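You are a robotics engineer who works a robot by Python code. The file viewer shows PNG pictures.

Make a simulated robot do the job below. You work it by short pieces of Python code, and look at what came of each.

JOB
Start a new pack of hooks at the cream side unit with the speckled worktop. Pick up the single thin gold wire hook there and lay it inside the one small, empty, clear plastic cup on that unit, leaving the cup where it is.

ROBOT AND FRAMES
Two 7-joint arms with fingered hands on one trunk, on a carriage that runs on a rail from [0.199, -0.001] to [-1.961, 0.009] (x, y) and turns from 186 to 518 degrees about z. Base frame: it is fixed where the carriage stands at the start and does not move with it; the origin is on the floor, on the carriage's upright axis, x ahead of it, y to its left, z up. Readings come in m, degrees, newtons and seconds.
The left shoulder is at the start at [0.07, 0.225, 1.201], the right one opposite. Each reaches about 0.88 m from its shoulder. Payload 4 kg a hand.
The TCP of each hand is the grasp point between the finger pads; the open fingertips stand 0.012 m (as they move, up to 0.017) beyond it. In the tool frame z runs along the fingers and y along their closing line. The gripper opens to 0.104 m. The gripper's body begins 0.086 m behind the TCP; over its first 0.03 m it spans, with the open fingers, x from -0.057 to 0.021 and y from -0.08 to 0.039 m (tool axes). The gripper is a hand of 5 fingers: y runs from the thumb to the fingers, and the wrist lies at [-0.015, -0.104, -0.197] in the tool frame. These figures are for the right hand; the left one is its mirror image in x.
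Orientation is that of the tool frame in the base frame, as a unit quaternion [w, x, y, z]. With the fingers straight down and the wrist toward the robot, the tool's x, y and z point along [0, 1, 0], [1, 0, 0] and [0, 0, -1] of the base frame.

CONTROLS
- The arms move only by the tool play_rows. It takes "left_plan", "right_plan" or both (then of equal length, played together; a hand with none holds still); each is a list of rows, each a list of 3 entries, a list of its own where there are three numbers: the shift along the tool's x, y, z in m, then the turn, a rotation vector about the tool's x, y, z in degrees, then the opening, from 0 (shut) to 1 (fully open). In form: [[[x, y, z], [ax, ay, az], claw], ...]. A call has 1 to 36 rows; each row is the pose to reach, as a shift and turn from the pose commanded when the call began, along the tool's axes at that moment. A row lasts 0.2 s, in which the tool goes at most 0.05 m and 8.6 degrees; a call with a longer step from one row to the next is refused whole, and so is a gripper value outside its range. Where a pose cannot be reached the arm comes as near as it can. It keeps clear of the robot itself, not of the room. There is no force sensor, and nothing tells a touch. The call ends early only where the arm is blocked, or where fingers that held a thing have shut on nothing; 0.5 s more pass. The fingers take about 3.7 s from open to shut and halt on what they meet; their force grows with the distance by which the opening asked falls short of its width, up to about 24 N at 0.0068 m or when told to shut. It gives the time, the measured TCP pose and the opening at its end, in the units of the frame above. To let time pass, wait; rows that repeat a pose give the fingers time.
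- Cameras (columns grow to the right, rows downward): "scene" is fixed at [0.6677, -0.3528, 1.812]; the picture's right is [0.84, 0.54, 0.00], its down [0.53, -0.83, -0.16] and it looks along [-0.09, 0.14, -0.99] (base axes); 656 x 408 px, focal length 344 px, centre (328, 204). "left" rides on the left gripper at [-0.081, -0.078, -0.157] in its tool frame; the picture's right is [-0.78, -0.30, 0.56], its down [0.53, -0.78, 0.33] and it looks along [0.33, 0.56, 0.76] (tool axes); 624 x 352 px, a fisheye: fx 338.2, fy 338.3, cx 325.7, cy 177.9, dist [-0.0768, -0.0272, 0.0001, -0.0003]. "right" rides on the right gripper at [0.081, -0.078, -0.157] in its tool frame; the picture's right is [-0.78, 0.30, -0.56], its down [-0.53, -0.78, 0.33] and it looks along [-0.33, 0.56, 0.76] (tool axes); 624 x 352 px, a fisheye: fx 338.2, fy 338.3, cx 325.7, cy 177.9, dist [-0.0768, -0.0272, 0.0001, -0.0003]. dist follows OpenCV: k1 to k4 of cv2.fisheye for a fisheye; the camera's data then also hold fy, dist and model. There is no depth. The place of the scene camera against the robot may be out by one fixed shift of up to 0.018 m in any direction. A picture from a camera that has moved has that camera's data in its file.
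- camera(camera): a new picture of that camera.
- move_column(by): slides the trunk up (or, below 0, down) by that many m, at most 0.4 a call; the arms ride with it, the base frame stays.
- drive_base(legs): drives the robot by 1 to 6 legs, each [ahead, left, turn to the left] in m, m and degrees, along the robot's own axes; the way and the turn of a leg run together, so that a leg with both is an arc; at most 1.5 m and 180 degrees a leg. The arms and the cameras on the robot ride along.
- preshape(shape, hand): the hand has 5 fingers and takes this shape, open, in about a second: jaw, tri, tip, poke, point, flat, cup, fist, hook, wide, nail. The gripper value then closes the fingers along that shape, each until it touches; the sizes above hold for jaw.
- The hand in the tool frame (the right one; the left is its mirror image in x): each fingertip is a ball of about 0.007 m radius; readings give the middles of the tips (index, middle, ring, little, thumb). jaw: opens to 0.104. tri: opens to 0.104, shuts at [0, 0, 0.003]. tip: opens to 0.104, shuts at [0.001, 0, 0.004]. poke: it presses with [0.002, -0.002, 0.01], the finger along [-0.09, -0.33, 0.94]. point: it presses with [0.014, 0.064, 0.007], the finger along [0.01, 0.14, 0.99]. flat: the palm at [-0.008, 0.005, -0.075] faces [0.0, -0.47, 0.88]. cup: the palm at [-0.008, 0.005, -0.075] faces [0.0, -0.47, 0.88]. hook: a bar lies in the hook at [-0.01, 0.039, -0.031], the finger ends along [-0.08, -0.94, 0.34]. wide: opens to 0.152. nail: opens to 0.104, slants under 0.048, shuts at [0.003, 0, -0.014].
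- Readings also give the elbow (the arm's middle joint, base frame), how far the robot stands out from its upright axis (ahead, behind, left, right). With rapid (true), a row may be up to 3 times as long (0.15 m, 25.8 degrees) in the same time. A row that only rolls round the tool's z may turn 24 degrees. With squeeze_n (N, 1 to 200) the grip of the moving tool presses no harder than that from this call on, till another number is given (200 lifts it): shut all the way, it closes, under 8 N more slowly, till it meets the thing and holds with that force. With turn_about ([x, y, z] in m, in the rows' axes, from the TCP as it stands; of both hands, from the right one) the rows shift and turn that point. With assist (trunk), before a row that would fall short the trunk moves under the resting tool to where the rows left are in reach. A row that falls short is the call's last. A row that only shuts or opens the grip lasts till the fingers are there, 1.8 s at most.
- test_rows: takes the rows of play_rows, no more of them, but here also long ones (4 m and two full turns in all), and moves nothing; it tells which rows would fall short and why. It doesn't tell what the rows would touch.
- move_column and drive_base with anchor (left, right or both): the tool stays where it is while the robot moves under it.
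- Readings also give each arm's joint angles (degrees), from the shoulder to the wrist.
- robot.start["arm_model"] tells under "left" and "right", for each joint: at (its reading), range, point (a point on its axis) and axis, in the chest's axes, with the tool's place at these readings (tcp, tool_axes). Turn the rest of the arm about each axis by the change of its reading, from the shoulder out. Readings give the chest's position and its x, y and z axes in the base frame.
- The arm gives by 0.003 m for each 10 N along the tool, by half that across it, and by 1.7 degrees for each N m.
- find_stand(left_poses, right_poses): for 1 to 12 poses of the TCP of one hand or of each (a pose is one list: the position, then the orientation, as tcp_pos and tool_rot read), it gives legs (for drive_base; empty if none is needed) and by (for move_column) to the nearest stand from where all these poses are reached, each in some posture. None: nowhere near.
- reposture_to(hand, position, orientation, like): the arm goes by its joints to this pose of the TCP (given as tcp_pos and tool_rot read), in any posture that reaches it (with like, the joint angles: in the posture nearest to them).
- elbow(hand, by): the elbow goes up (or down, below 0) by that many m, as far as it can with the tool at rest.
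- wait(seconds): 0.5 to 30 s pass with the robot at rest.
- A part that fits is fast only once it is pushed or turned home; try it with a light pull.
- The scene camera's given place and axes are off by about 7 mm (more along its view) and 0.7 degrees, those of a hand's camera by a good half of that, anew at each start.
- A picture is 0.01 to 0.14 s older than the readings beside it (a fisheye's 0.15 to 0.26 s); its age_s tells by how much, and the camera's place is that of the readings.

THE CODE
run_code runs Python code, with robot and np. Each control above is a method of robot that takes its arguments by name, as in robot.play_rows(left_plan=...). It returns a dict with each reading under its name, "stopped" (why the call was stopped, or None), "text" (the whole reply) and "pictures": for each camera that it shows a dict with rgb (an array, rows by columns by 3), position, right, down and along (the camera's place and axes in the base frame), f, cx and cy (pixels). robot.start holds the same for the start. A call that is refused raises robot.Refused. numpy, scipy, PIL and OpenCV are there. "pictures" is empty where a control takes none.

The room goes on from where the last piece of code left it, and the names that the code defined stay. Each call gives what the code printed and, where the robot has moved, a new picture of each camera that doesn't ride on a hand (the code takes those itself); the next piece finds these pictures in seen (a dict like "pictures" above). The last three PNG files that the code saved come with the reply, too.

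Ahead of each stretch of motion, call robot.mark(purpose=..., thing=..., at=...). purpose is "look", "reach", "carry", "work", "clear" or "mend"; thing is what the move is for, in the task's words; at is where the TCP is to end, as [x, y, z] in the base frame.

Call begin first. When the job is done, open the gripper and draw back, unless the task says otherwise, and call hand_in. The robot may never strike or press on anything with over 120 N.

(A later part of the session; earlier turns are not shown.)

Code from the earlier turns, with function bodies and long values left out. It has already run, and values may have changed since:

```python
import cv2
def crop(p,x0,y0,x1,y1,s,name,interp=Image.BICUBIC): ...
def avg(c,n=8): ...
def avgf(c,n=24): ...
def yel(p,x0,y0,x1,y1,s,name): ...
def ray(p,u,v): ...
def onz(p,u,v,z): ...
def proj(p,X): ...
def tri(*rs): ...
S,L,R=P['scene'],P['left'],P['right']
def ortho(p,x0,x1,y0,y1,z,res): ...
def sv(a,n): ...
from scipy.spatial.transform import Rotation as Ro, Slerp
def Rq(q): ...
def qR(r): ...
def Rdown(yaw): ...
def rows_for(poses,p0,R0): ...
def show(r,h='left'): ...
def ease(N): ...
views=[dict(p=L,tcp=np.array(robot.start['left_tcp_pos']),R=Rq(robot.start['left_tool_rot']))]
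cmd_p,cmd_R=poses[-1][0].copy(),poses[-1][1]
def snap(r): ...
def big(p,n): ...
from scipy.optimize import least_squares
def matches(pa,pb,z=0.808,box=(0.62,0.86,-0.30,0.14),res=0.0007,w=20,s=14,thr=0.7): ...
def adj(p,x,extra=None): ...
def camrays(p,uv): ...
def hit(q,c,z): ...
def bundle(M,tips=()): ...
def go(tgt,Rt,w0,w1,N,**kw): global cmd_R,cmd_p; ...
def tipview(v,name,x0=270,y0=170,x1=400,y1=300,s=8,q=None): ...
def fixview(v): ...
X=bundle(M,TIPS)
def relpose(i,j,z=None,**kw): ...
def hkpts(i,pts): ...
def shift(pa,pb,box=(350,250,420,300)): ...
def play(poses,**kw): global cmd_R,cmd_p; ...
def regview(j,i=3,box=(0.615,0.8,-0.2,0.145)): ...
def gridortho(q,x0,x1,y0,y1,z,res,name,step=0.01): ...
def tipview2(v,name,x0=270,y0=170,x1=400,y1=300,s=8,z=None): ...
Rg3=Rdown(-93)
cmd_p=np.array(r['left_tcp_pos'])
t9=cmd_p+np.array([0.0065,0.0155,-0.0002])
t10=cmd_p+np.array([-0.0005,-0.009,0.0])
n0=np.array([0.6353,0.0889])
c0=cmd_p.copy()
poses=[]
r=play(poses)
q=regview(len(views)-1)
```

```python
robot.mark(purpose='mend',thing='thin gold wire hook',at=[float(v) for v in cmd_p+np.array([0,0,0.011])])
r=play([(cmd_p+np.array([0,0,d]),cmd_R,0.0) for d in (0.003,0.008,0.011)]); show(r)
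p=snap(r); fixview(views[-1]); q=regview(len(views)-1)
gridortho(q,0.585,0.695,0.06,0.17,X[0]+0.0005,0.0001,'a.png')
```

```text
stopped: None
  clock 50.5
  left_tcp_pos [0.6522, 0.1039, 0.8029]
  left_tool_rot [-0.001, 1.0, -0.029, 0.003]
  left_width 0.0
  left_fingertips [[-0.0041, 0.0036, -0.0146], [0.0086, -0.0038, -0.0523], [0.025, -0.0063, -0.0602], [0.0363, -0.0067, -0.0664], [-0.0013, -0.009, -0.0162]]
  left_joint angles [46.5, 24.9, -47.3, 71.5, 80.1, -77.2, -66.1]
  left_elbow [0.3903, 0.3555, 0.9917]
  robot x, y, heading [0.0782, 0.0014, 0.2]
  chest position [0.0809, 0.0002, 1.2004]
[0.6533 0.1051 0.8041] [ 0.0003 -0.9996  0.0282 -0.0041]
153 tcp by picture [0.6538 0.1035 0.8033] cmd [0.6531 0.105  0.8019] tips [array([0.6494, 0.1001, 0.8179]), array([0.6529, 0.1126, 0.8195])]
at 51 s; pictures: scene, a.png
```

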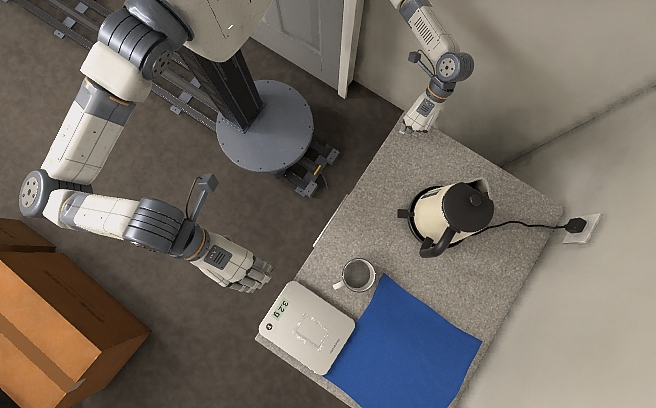

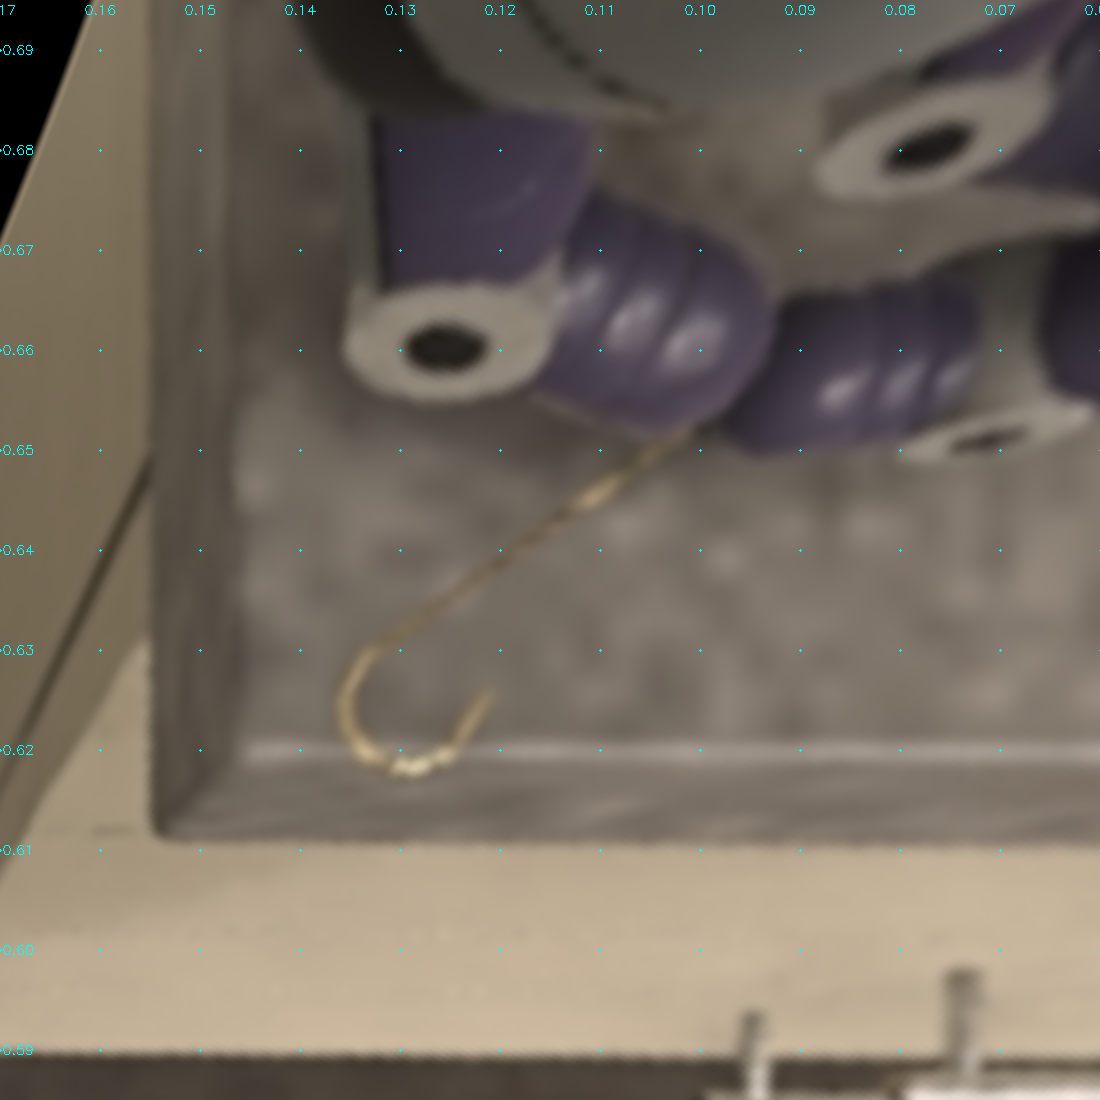

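```python
Rg4=Rdown(-134); dvec=np.array([-0.574,0.819,0]); mid=np.array([-0.0029,-0.0018,0]); OFF=np.array([0.001,-0.0013,0.0014])
def tcp_for(Mxy,R,z): 
    t=np.r_[Mxy[:2],0]-R.apply(mid)-OFF; t[2]=z; return t
E=np.array([0.662,0.0922,0])
ta=tcp_for(E-0.0125*dvec,Rg4,0.7912); tb=tcp_for(E+0.008*dvec+np.array([-0.0005,0,0]),Rg4,0.7912)
poses=[]
for s,z in [(0.1,0.802),(0.28,0.802),(0.48,0.802),(0.68,0.801),(0.86,0.7995),(0.97,0.797),(1,0.794),(1,0.7916)]:
    qq=cmd_p+(ta-cmd_p)*s; qq[2]=z; poses.append((qq,Rdown(-93-41*s),0.0))
for s in ease(8): poses.append((ta+(tb-ta)*s,Rg4,0.0))
txt=robot.test_rows(left_plan=rows_for(poses,cmd_p,cmd_R))['text'];print(txt)
if 'every row' in txt:
    robot.mark(purpose='mend',thing='thin gold wire hook',at=[float(v) for v in tb])
    r=play(poses); show(r)
    p=snap(r); fixview(views[-1]); q=regview(len(views)-1)
    gridortho(q,0.585,0.695,0.07,0.18,X[0]+0.0005,0.0001,'a.png')
```

```text
every row is in reach
left fingertips at the last pose, as now bent (base frame): [[0.652, 0.096, 0.806], [0.665, 0.093, 0.846], [0.679, 0.083, 0.854], [0.688, 0.075, 0.859], [0.662, 0.104, 0.809]]
stopped: None
  clock 54.0
  left_tcp_pos [0.657, 0.0953, 0.7928]
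  left_tool_rot [-0.002, 0.926, -0.376, 0.004]
  left_width 0.0
  left_fingertips [[-0.0041, 0.0036, -0.0146], [0.0086, -0.0038, -0.0523], [0.025, -0.0063, -0.0602], [0.0363, -0.0067, -0.0664], [-0.0013, -0.009, -0.0162]]
  left_joint angles [58.3, 11.2, -54.3, 43.3, 83.4, -97.4, -109.7]
  left_elbow [0.4415, 0.274, 1.0326]
  robot x, y, heading [0.0782, 0.0014, 0.2]
  chest position [0.0807, 0.0001, 1.2004]
[0.6552 0.0962 0.7938] [ 0.0013 -0.9263  0.3769 -0.0025]
5 tcp by picture [0.6584 0.0949 0.7937] cmd [0.6567 0.0967 0.7912] tips [array([0.6528, 0.0952, 0.8083]), array([0.6636, 0.1023, 0.8099])]
at 54 s; pictures: scene, a.png
```

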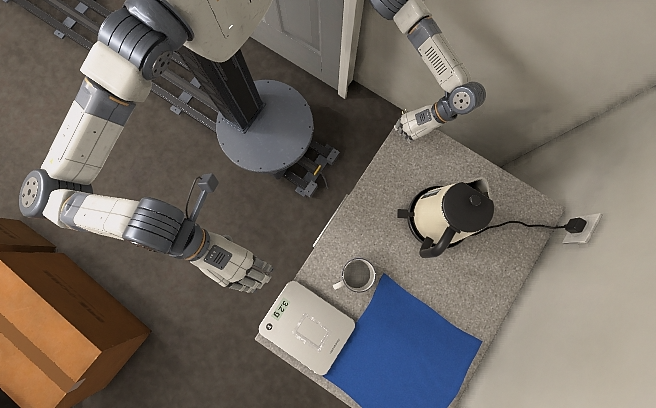

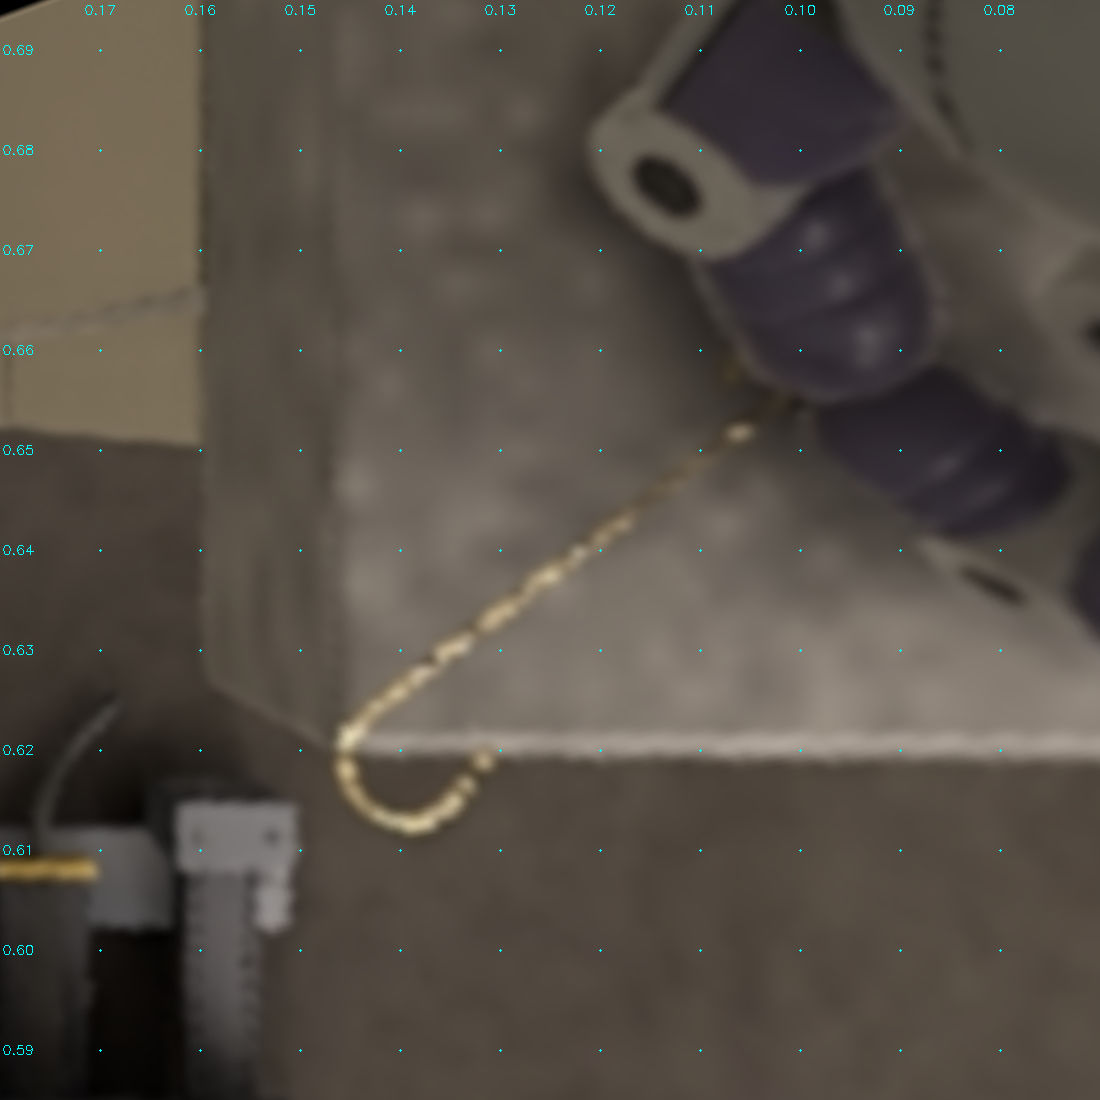

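```python
tc=cmd_p+np.array([-0.009,0.0102,0]); poses=[(cmd_p+(tc-cmd_p)*s,Rg4,0.0) for s in ease(7)]
poses+=[(tc+np.array(o),Rg4,w) for o,w in [((0.0003,-0.0004,0.003),0.0),((0.0008,-0.001,0.008),0.0),((0,0,0.013),0.04),((-0.003,0.004,0.017),0.09),((-0.008,0.0105,0.019),0.13),((-0.011,0.0145,0.019),0.13)]]
robot.mark(purpose='mend',thing='thin gold wire hook',at=[float(v) for v in poses[-1][0]])
r=play(poses); show(r)
def regview2(j,refs=(1,2,3),box=(0.60,0.80,-0.15,0.16)):
    z=X[0];A=[];cb=[]
    for i in refs:
        m=matches(views[i]['p'],views[j]['p'],z=z,res=0.0005,box=box,thr=0.6)
        m=[k for k in m if k[3][0]>0.63 and k[3][1]<0.136]
        if not m: continue
        A.append(hit(views[i]['q'],camrays(L,[k[0] for k in m]),z));cb.append(camrays(L,[k[1] for k in m]))
    A=np.vstack(A);cb=np.vstack(cb)
    s=least_squares(lambda e:np.r_[((hit(adj(views[j]['p'],X[1:7],e),cb,z)-A)[:,:2]/0.0003).ravel(),e/0.002],np.zeros(6),loss='cauchy',x_scale=0.001)
    e=s.x;v=views[j];pc=v['p']['position'];v['t3']=pc+e[3:]+Ro.from_rotvec(e[:3]).apply(v['tcp']-pc)
    v['q']=adj(v['p'],X[1:7],e);v['R3']=Ro.from_rotvec(e[:3])*v['R']
    print(len(A),'tcp by picture',v['t3'],'cmd',cmd_p,'tips',[v['t3']+v['R3'].apply(v['r']['left_fingertips'][t]) for t in (0,4)],'cam',v['q']['position'])
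    return v['q']
views[3]['q']=adj(views[3]['p'],X[1:7]); regview(2)
p=snap(r); fixview(views[-1]); q=regview2(len(views)-1,refs=(2,3,11,20))
gridortho(q,0.585,0.695,0.07,0.18,X[0]+0.0005,0.0001,'a.png'); big(p,'b.png')
```

```text
stopped: None
  clock 57.1
  left_tcp_pos [0.6374, 0.1193, 0.8127]
  left_tool_rot [-0.002, 0.927, -0.376, 0.004]
  left_width 0.0143
  left_fingertips [[-0.0027, 0.014, -0.0138], [0.0087, -0.0037, -0.0469], [0.0247, -0.007, -0.0548], [0.0359, -0.0081, -0.0618], [-0.0019, -0.0147, -0.0157]]
  left_joint angles [56.0, 18.6, -54.2, 56.1, 86.4, -99.1, -104.2]
  left_elbow [0.4264, 0.3181, 1.0288]
  robot x, y, heading [0.0782, 0.0014, 0.2]
  chest position [0.081, 0.0001, 1.2008]
125 tcp by picture [0.6722 0.0961 0.8913] cmd [0.6367 0.1214 0.8102] tips [array([0.6654, 0.0753, 0.9056]), array([0.6773, 0.1234, 0.9066])]
[0.637  0.1213 0.8141] [ 0.0009 -0.9265  0.3764 -0.0033]
13 tcp by picture [0.6374 0.1202 0.8129] cmd [0.6367 0.1214 0.8102] tips [array([0.6256, 0.1121, 0.8266]), array([0.6462, 0.1321, 0.8286])] cam [0.6342 0.2358 0.9732]
at 59 s; pictures: scene, a.png, b.png
```

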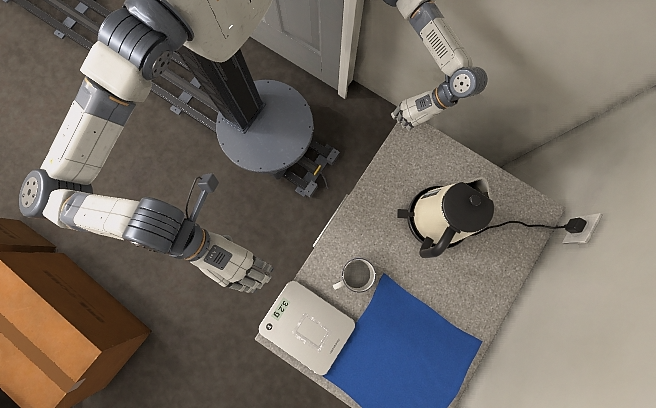

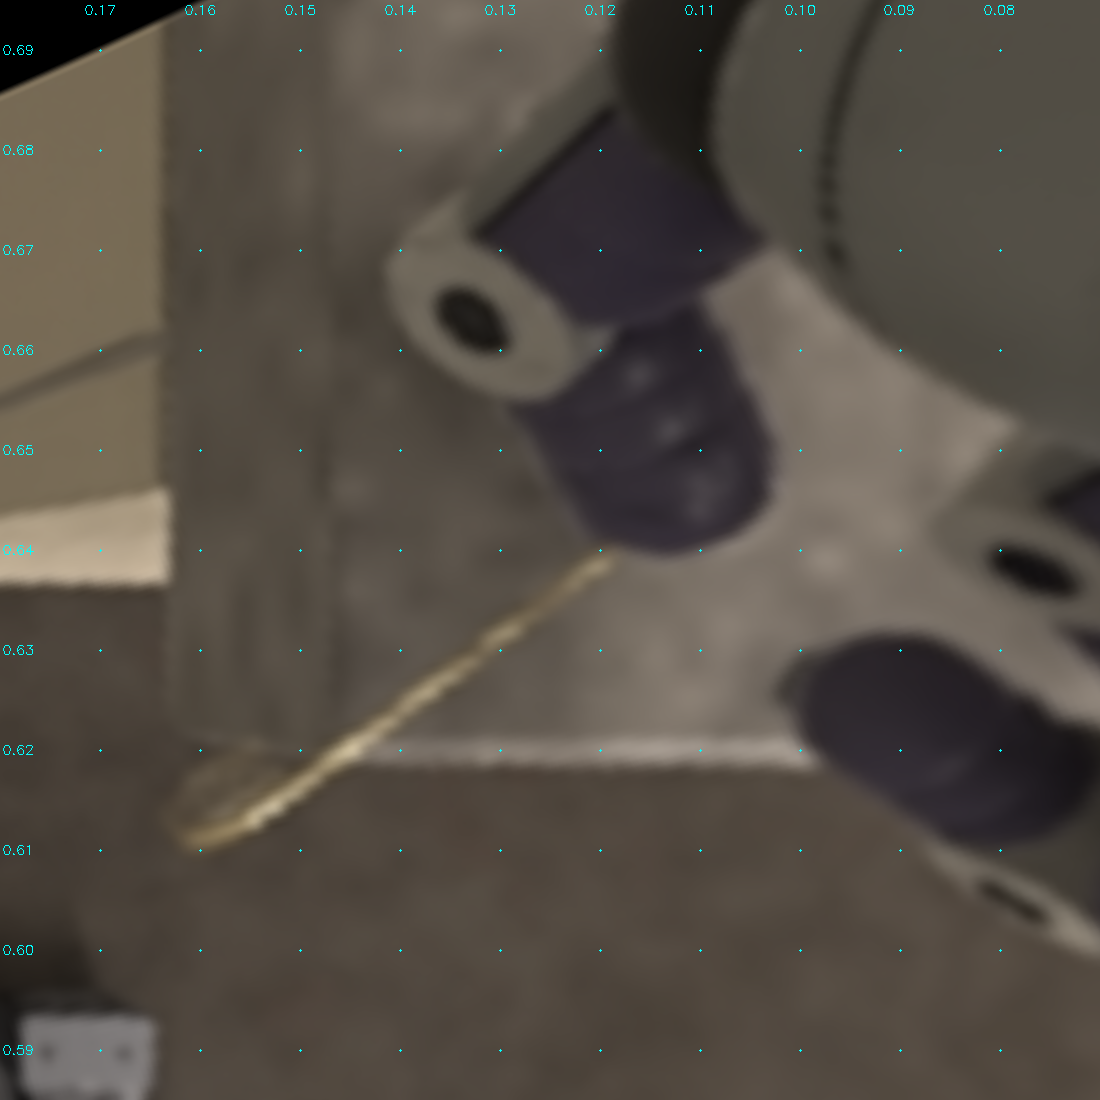

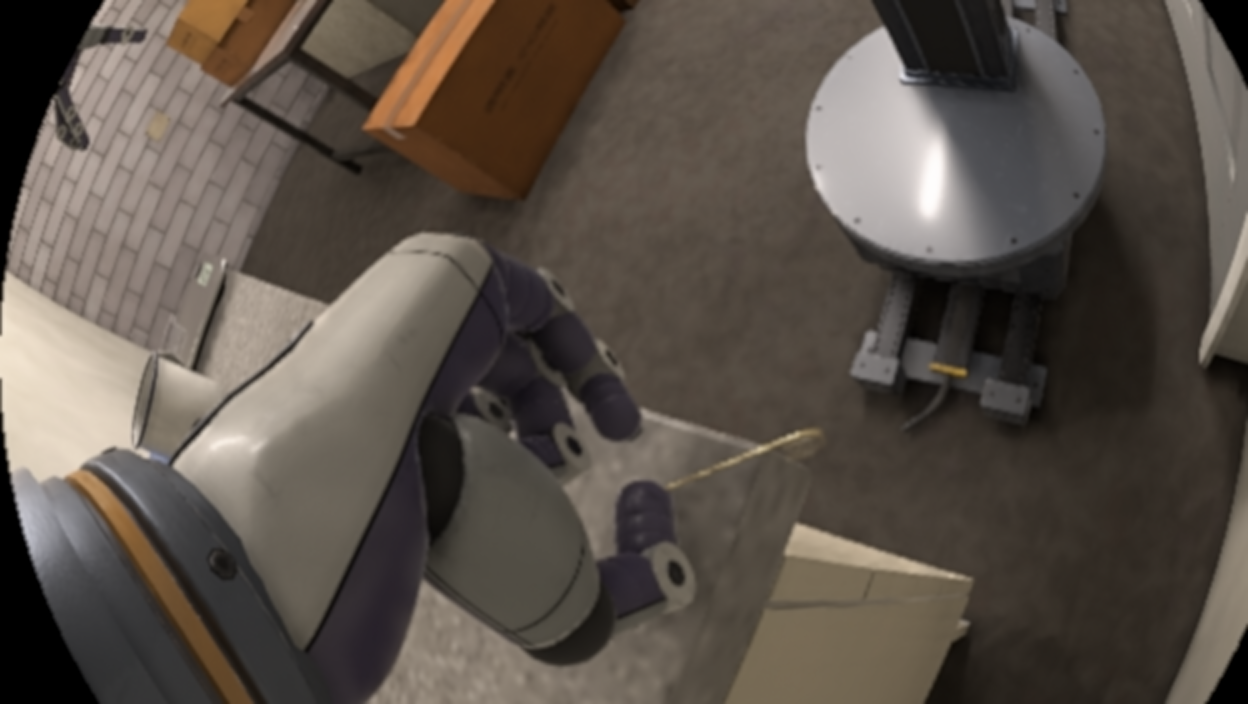

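```python
pn=avgf('left'); q=dict(views[-1]['q']); q['f32']=pn['f32']; q['rgb']=pn['rgb']
def hookmodel():
    pts=[]
    a=np.radians(200);e=np.array([-6.3*np.sin(a),6.3-6.3*np.cos(a)]);t=np.array([-np.cos(a),np.sin(a)])
    pts+=[e+t*k for k in (5,2.5)]
    pts+=[[-6.3*np.sin(b),6.3-6.3*np.cos(b)] for b in np.linspace(a,0,15)]
    pts+=[[s,0] for s in np.linspace(4,48,12)]
    pts+=[[52+3.3*np.sin(b),-3.3+3.3*np.cos(b)] for b in np.linspace(0,a,9)]
    e=np.array(pts[-1]);pts.append(e+np.array([np.cos(a),-np.sin(a)])*4)
    return np.array(pts,float)*0.001
HM=hookmodel()
def hook3d(T,yaw,roll,pitch=0):
    Rm=Ro.from_euler('ZYX',[yaw,pitch,roll],degrees=True)
    return np.array(T)+Rm.apply(np.c_[HM[:,0],-HM[:,1],0*HM[:,0]])
def overlay(q,W,name,x0,y0,x1,y1,s):
    im=cv2.resize(q['rgb'][y0:y1,x0:x1],None,fx=s,fy=s,interpolation=cv2.INTER_CUBIC)
    for w in W:
        uv=proj(q,w);cv2.circle(im,(int((uv[0]-x0+.5)*s),int((uv[1]-y0+.5)*s)),2,(0,255,255),-1)
    sv(im,name)
overlay(q,hook3d([0.6137,0.1535,0.8018],-53.3,90),'a.png',320,190,430,270,10)
gridortho(q,0.595,0.655,0.11,0.17,X[0]+0.0005,0.00006,'b.png')
```

```text
at 64 s; pictures: a.png, b.png
```

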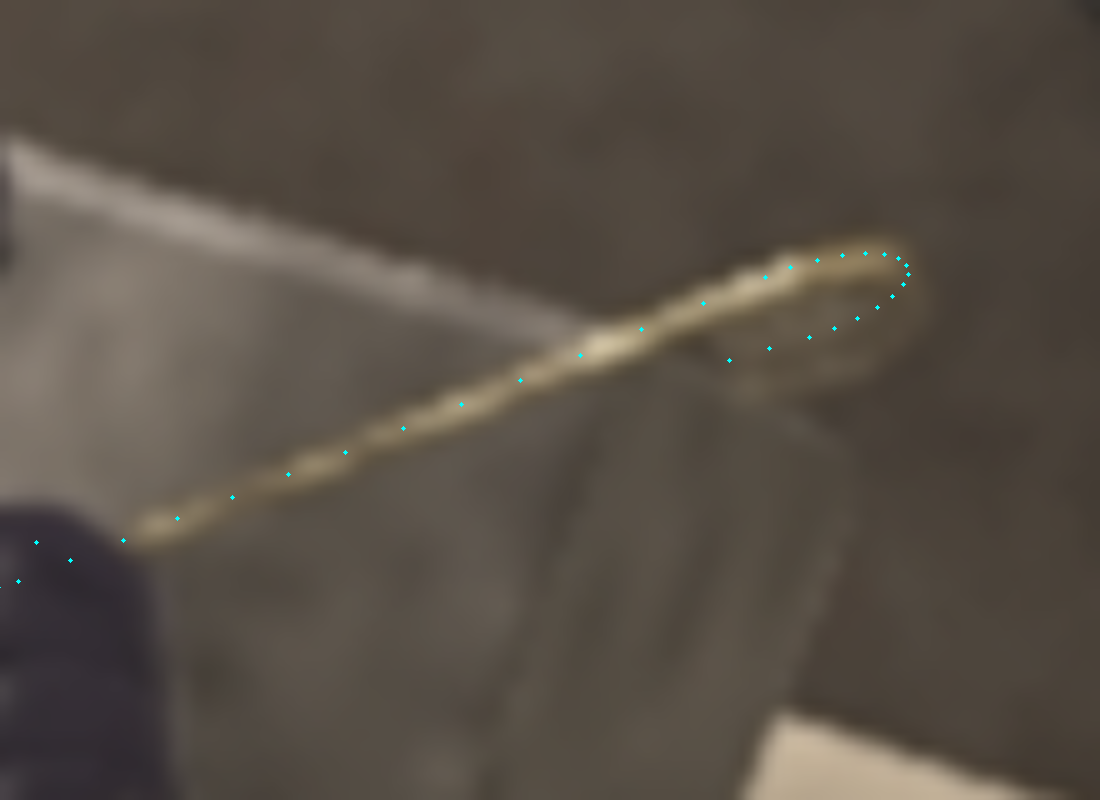

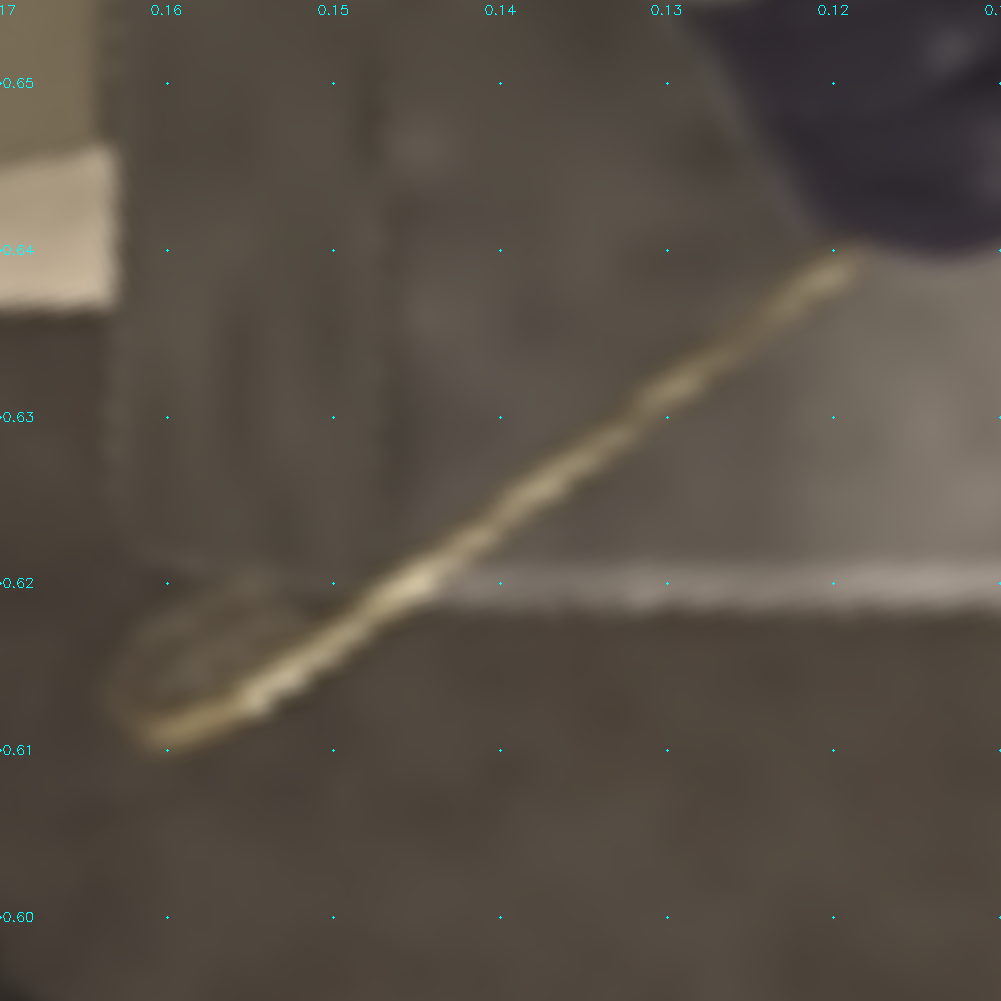

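```python
OFF=np.array([0.0007,-0.0012,0.002])
td=tcp_for(np.array([0.6133,0.1540]),Rg4,0.7785); print(td)
robot.mark(purpose='reach',thing='thin gold wire hook',at=[float(v) for v in td])
poses=[]
for s,z in [(0.15,0.8097),(0.42,0.808),(0.7,0.805),(0.92,0.7995),(1,0.792),(1,0.785),(1,0.7805),(1,0.7788),(1,0.7785)]:
    qq=cmd_p+(td-cmd_p)*s; qq[2]=z; poses.append((qq,Rg4,0.13))
r=play(poses); show(r)
p=snap(r); fixview(views[-1])
try: q=regview2(len(views)-1,refs=(2,3,11,20,len(views)-2))
except Exception as e:
    print(e); v=views[-1]; v['q']=adj(p,X[1:7]); v['t3']=v['tcp']; v['R3']=v['R']; q=v['q']
tipview2(views[-1],'a.png',z=0.7955)
overlay(q,np.vstack([hook3d([0.6137,0.1535,0.8018],-53.3,90),[[0.6137,0.1535,0.7955]]]),'b.png',270,170,400,300,8)
```

```text
[0.6134 0.1519 0.7785]
stopped: None
  clock 66.1
  left_tcp_pos [0.6147, 0.1528, 0.7801]
  left_tool_rot [-0.002, 0.927, -0.376, 0.004]
  left_width 0.0143
  left_fingertips [[-0.0027, 0.014, -0.0138], [0.0087, -0.0037, -0.0469], [0.0247, -0.007, -0.0548], [0.0359, -0.0081, -0.0618], [-0.0019, -0.0147, -0.0157]]
  left_joint angles [50.9, 23.5, -53.6, 60.7, 86.0, -97.5, -106.3]
  left_elbow [0.402, 0.345, 1.0089]
  robot x, y, heading [0.0782, 0.0014, 0.2]
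  chest position [0.0809, 0.0002, 1.2007]
[0.615  0.1514 0.78  ] [ 0.0004 -0.9264  0.3764 -0.0032]
16 tcp by picture [0.6151 0.151  0.7797] cmd [0.6134 0.1519 0.7785] tips [array([0.6033, 0.1428, 0.7934]), array([0.6239, 0.1628, 0.7955])] cam [0.6118 0.2668 0.9398]
at 68 s; pictures: scene, a.png, b.png
```

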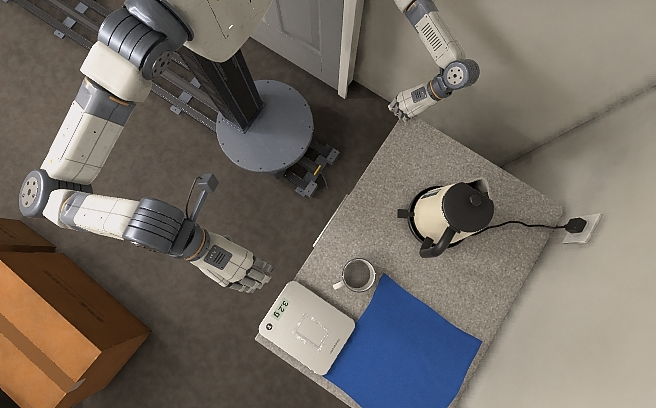

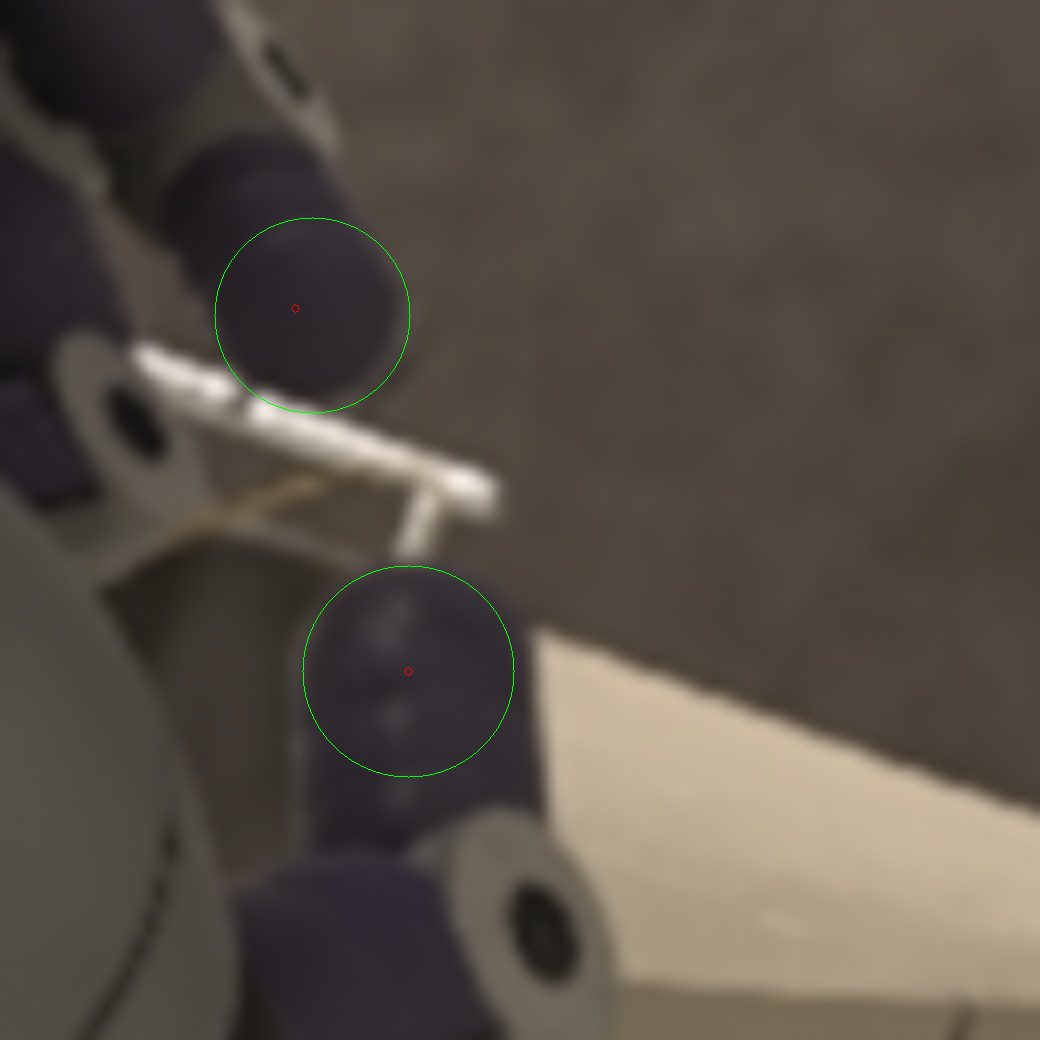

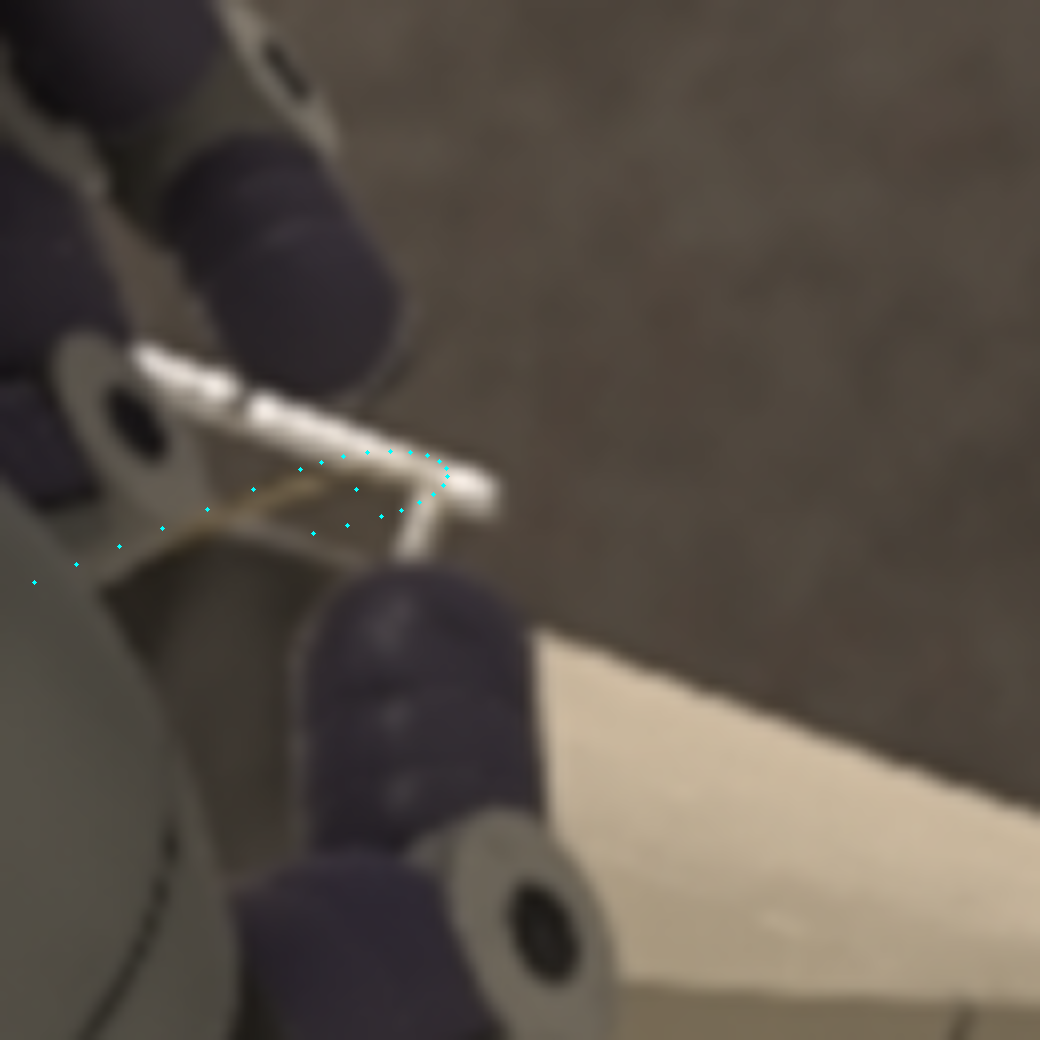

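```python
r=play([(cmd_p.copy(),Rg4,0.0),(cmd_p.copy(),Rg4,0.0)],squeeze_n=6); show(r)
p=snap(r); fixview(views[-1])
a=p['f32'][170:300,270:400]; sv(cv2.resize(np.clip(a/170,0,1)**0.8*255,None,fx=8,fy=8,interpolation=cv2.INTER_CUBIC),'a.png')
ps=avgf('scene',4); crop(ps,370,85,440,155,12,'b.png')
```

```text
stopped: None
  clock 72.6
  left_tcp_pos [0.6147, 0.1528, 0.7803]
  left_tool_rot [-0.002, 0.927, -0.376, 0.004]
  left_width 0.0003
  left_fingertips [[-0.0038, 0.0035, -0.0134], [0.0088, -0.0039, -0.0514], [0.0236, -0.0073, -0.0588], [0.0366, -0.0087, -0.0647], [-0.0033, -0.0081, -0.0148]]
  left_joint angles [50.9, 23.5, -53.6, 60.8, 86.0, -97.5, -106.3]
  left_elbow [0.402, 0.345, 1.0089]
  robot x, y, heading [0.0782, 0.0014, 0.2]
  chest position [0.0809, 0.0002, 1.2008]
[0.615  0.1514 0.78  ] [ 0.0003 -0.9264  0.3765 -0.0033]
at 73 s; pictures: scene, a.png, b.png
```

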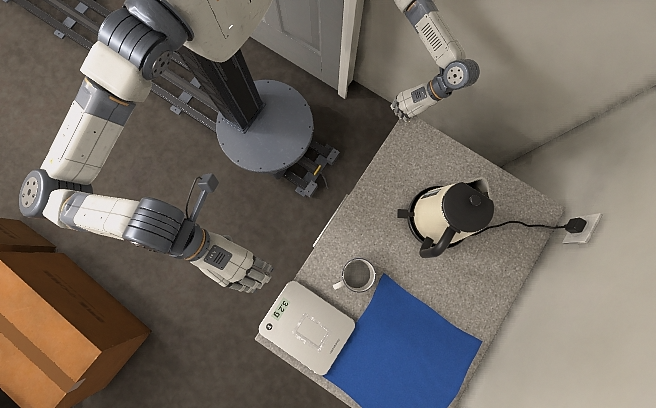

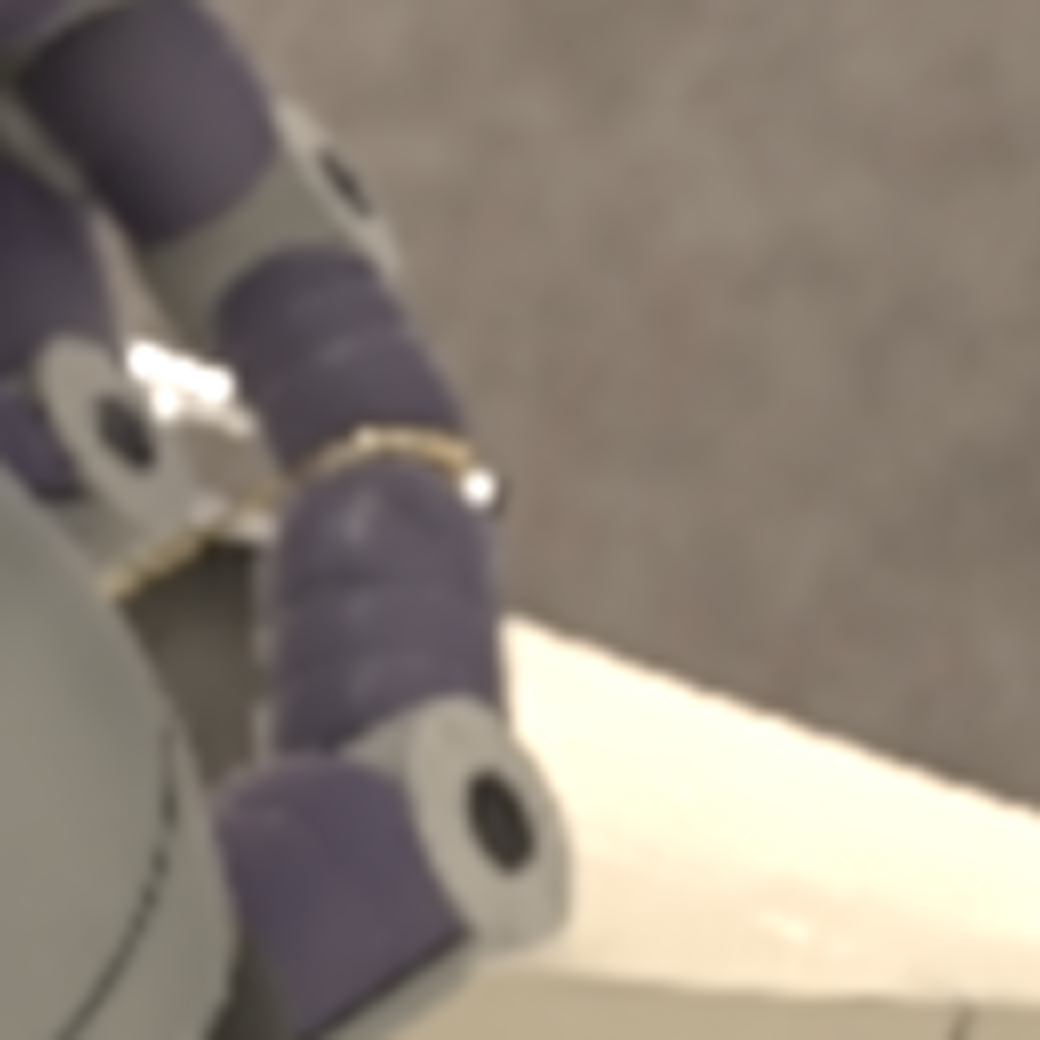

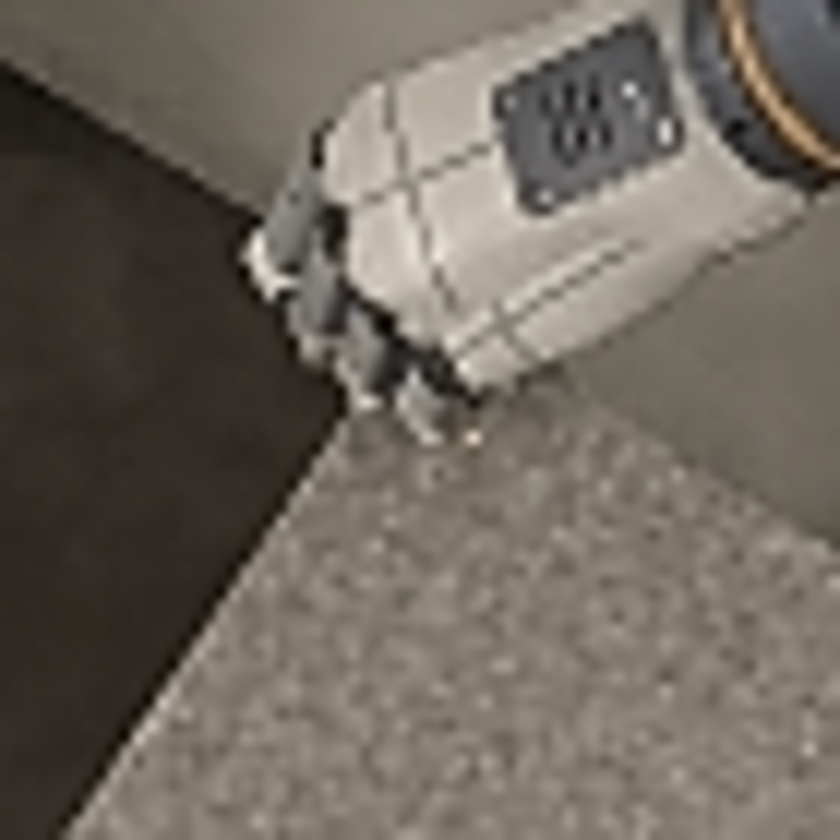

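```python
ax=np.array([0.598,-0.802,0]); c0=cmd_p.copy()
def arc(a): 
    a=np.radians(a); return c0+ax*0.052*(np.cos(np.radians(7))-np.cos(a))+np.array([0,0,0.052*(np.sin(a)+0.122)])
poses=[(arc(a),Rg4,0.0) for a in (-4,2,10,19,28,37,45,51,54)]
robot.mark(purpose='carry',thing='thin gold wire hook',at=[float(v) for v in poses[-1][0]])
r=play(poses); show(r)
p=snap(r); fixview(views[-1])
def zoom(p,name,x0=270,y0=170,x1=400,y1=300,s=8):
    a=p['f32'][y0:y1,x0:x1]; sv(cv2.resize(np.clip(a/210,0,1)**0.9*255,None,fx=s,fy=s,interpolation=cv2.INTER_CUBIC),name)
zoom(p,'a.png'); big(p,'b.png')
```

```text
stopped: None
  clock 75.0
  left_tcp_pos [0.6256, 0.1352, 0.8274]
  left_tool_rot [-0.002, 0.927, -0.376, 0.004]
  left_width 0.0003
  left_fingertips [[-0.005, 0.003, -0.014], [0.0098, -0.0027, -0.0562], [0.0245, -0.0057, -0.0624], [0.0366, -0.0059, -0.068], [-0.0033, -0.0081, -0.0148]]
  left_joint angles [54.7, 22.0, -52.3, 62.4, 87.1, -101.1, -101.5]
  left_elbow [0.418, 0.3373, 1.0242]
  robot x, y, heading [0.0782, 0.0014, 0.2]
  chest position [0.0809, 0.0002, 1.2007]
[0.6257 0.1352 0.8294] [ 0.0007 -0.9262  0.377  -0.0026]
at 75 s; pictures: scene, a.png, b.png
```

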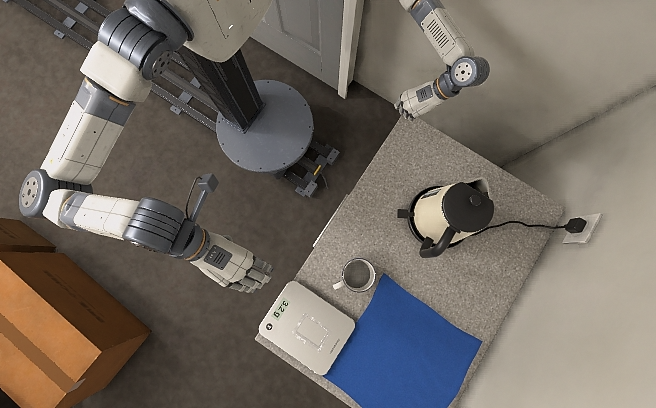

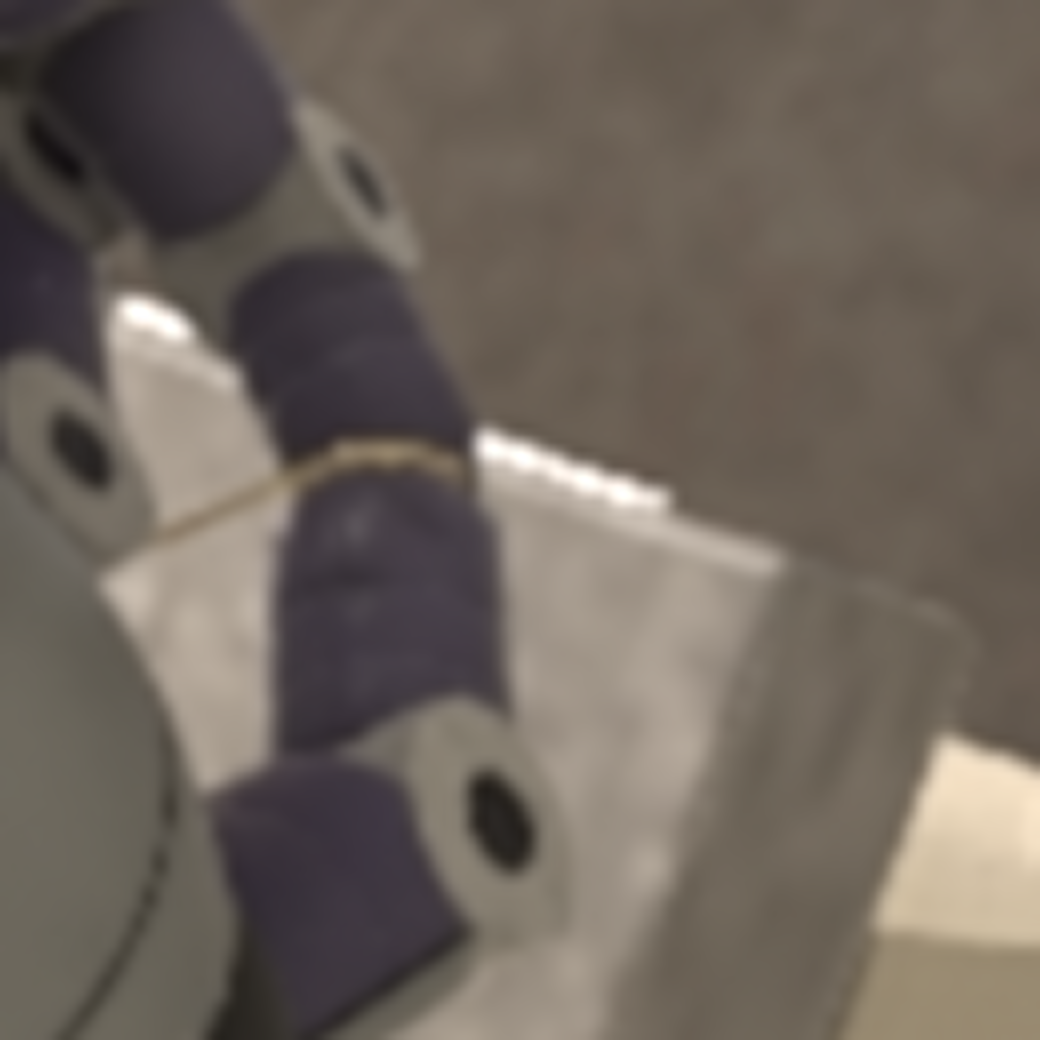

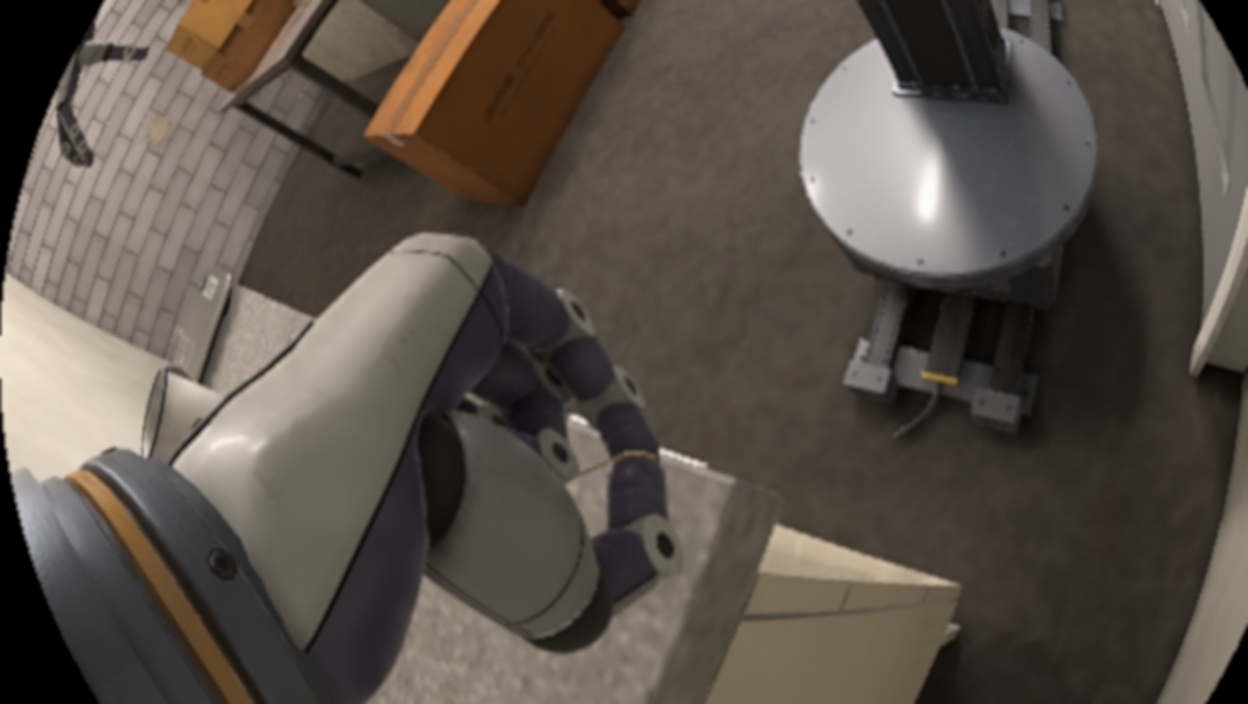

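```python
robot.mark(purpose='carry',thing='thin gold wire hook',at=[0.665,0.06,0.92])
r=go([0.665,0.06,0.92],Rdown(-90),0,0,10); show(r)
p=snap(r); fixview(views[-1]); zoom(p,'a.png')
if r['stopped'] is None:
    legs=[];h=0.2
    for dist,turn in [(0,-18),(0.02,-12),(0.045,-13),(0.054,-13)]:
        m=np.radians(h+turn/2); legs.append([float(dist*np.cos(m)),float(-dist*np.sin(m)),turn]); h+=turn
    robot.mark(purpose='carry',thing='thin gold wire hook',at=[0.575,-0.45,0.92])
    try:
        r=robot.drive_base(legs=legs); print(r['text'])
        p=snap(r); fixview(views[-1]); big(p,'b.png')
    except robot.Refused as e: print('refused',e)
```

```text
stopped: None
  clock 77.4
  left_tcp_pos [0.6642, 0.0577, 0.922]
  left_tool_rot [0.0, 1.0, -0.003, 0.005]
  left_width 0.0003
  left_fingertips [[-0.005, 0.003, -0.014], [0.0098, -0.0027, -0.0562], [0.0245, -0.0057, -0.0624], [0.0366, -0.0059, -0.068], [-0.0033, -0.0081, -0.0148]]
  left_joint angles [56.2, 22.0, -46.6, 78.3, 80.0, -83.6, -49.6]
  left_elbow [0.4239, 0.3367, 1.0332]
  robot x, y, heading [0.0782, 0.0014, 0.2]
  chest position [0.0809, -0.0001, 1.2007]
[0.6634 0.0571 0.9217] [-0.0007 -1.      0.0011 -0.0034]
clock: 81.4
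left_tcp_pos: [0.574, -0.4515, 0.9224]
left_tool_rot: [0.003, 0.882, -0.47, 0.004]
left_width: 0.0003
left_shape: nail
left_fingertips: [[-0.005, 0.003, -0.014], [0.0098, -0.0027, -0.0562], [0.0245, -0.0057, -0.0624], [0.0366, -0.0059, -0.068], [-0.0033, -0.0081, -0.0148]]
left_joint angles: [56.2, 22.0, -46.5, 78.3, 80.1, -83.7, -49.7]
left_elbow: [0.6703, -0.0968, 1.0314]
right_tcp_pos: [0.0703, -0.6122, 1.0616]
right_tool_rot: [0.001, 0.956, 0.294, 0.0]
right_width: 0.1035
right_shape: jaw
right_fingertips: [[0.0063, 0.0578, 0.0026], [-0.0106, 0.0591, 0.0044], [-0.0278, 0.059, 0.0005], [-0.0432, 0.057, -0.0188], [-0.0006, -0.0592, 0.0013]]
right_joint angles: [-15.8, 72.4, 39.3, 121.5, 73.2, -83.2, 19.6]
right_elbow: [-0.2252, -0.3624, 1.1092]
trunk travel left (down, up): [-0.695, 0.245]
robot x, y, heading: [0.1995, 0.0002, -56.0]
stands out: [0.649, 1.45, 0.42, 2.032]
chest position: [0.1974, -0.0002, 1.1994]
chest axes: [[0.5624, -0.8269, 0.0004], [0.8269, 0.5624, 0.0003], [-0.0005, 0.0002, 1.0]]
[ 0.5732 -0.4505  0.9226] [-0.0026 -0.8827  0.47   -0.0035]
at 81 s; pictures: scene, a.png, b.png
```

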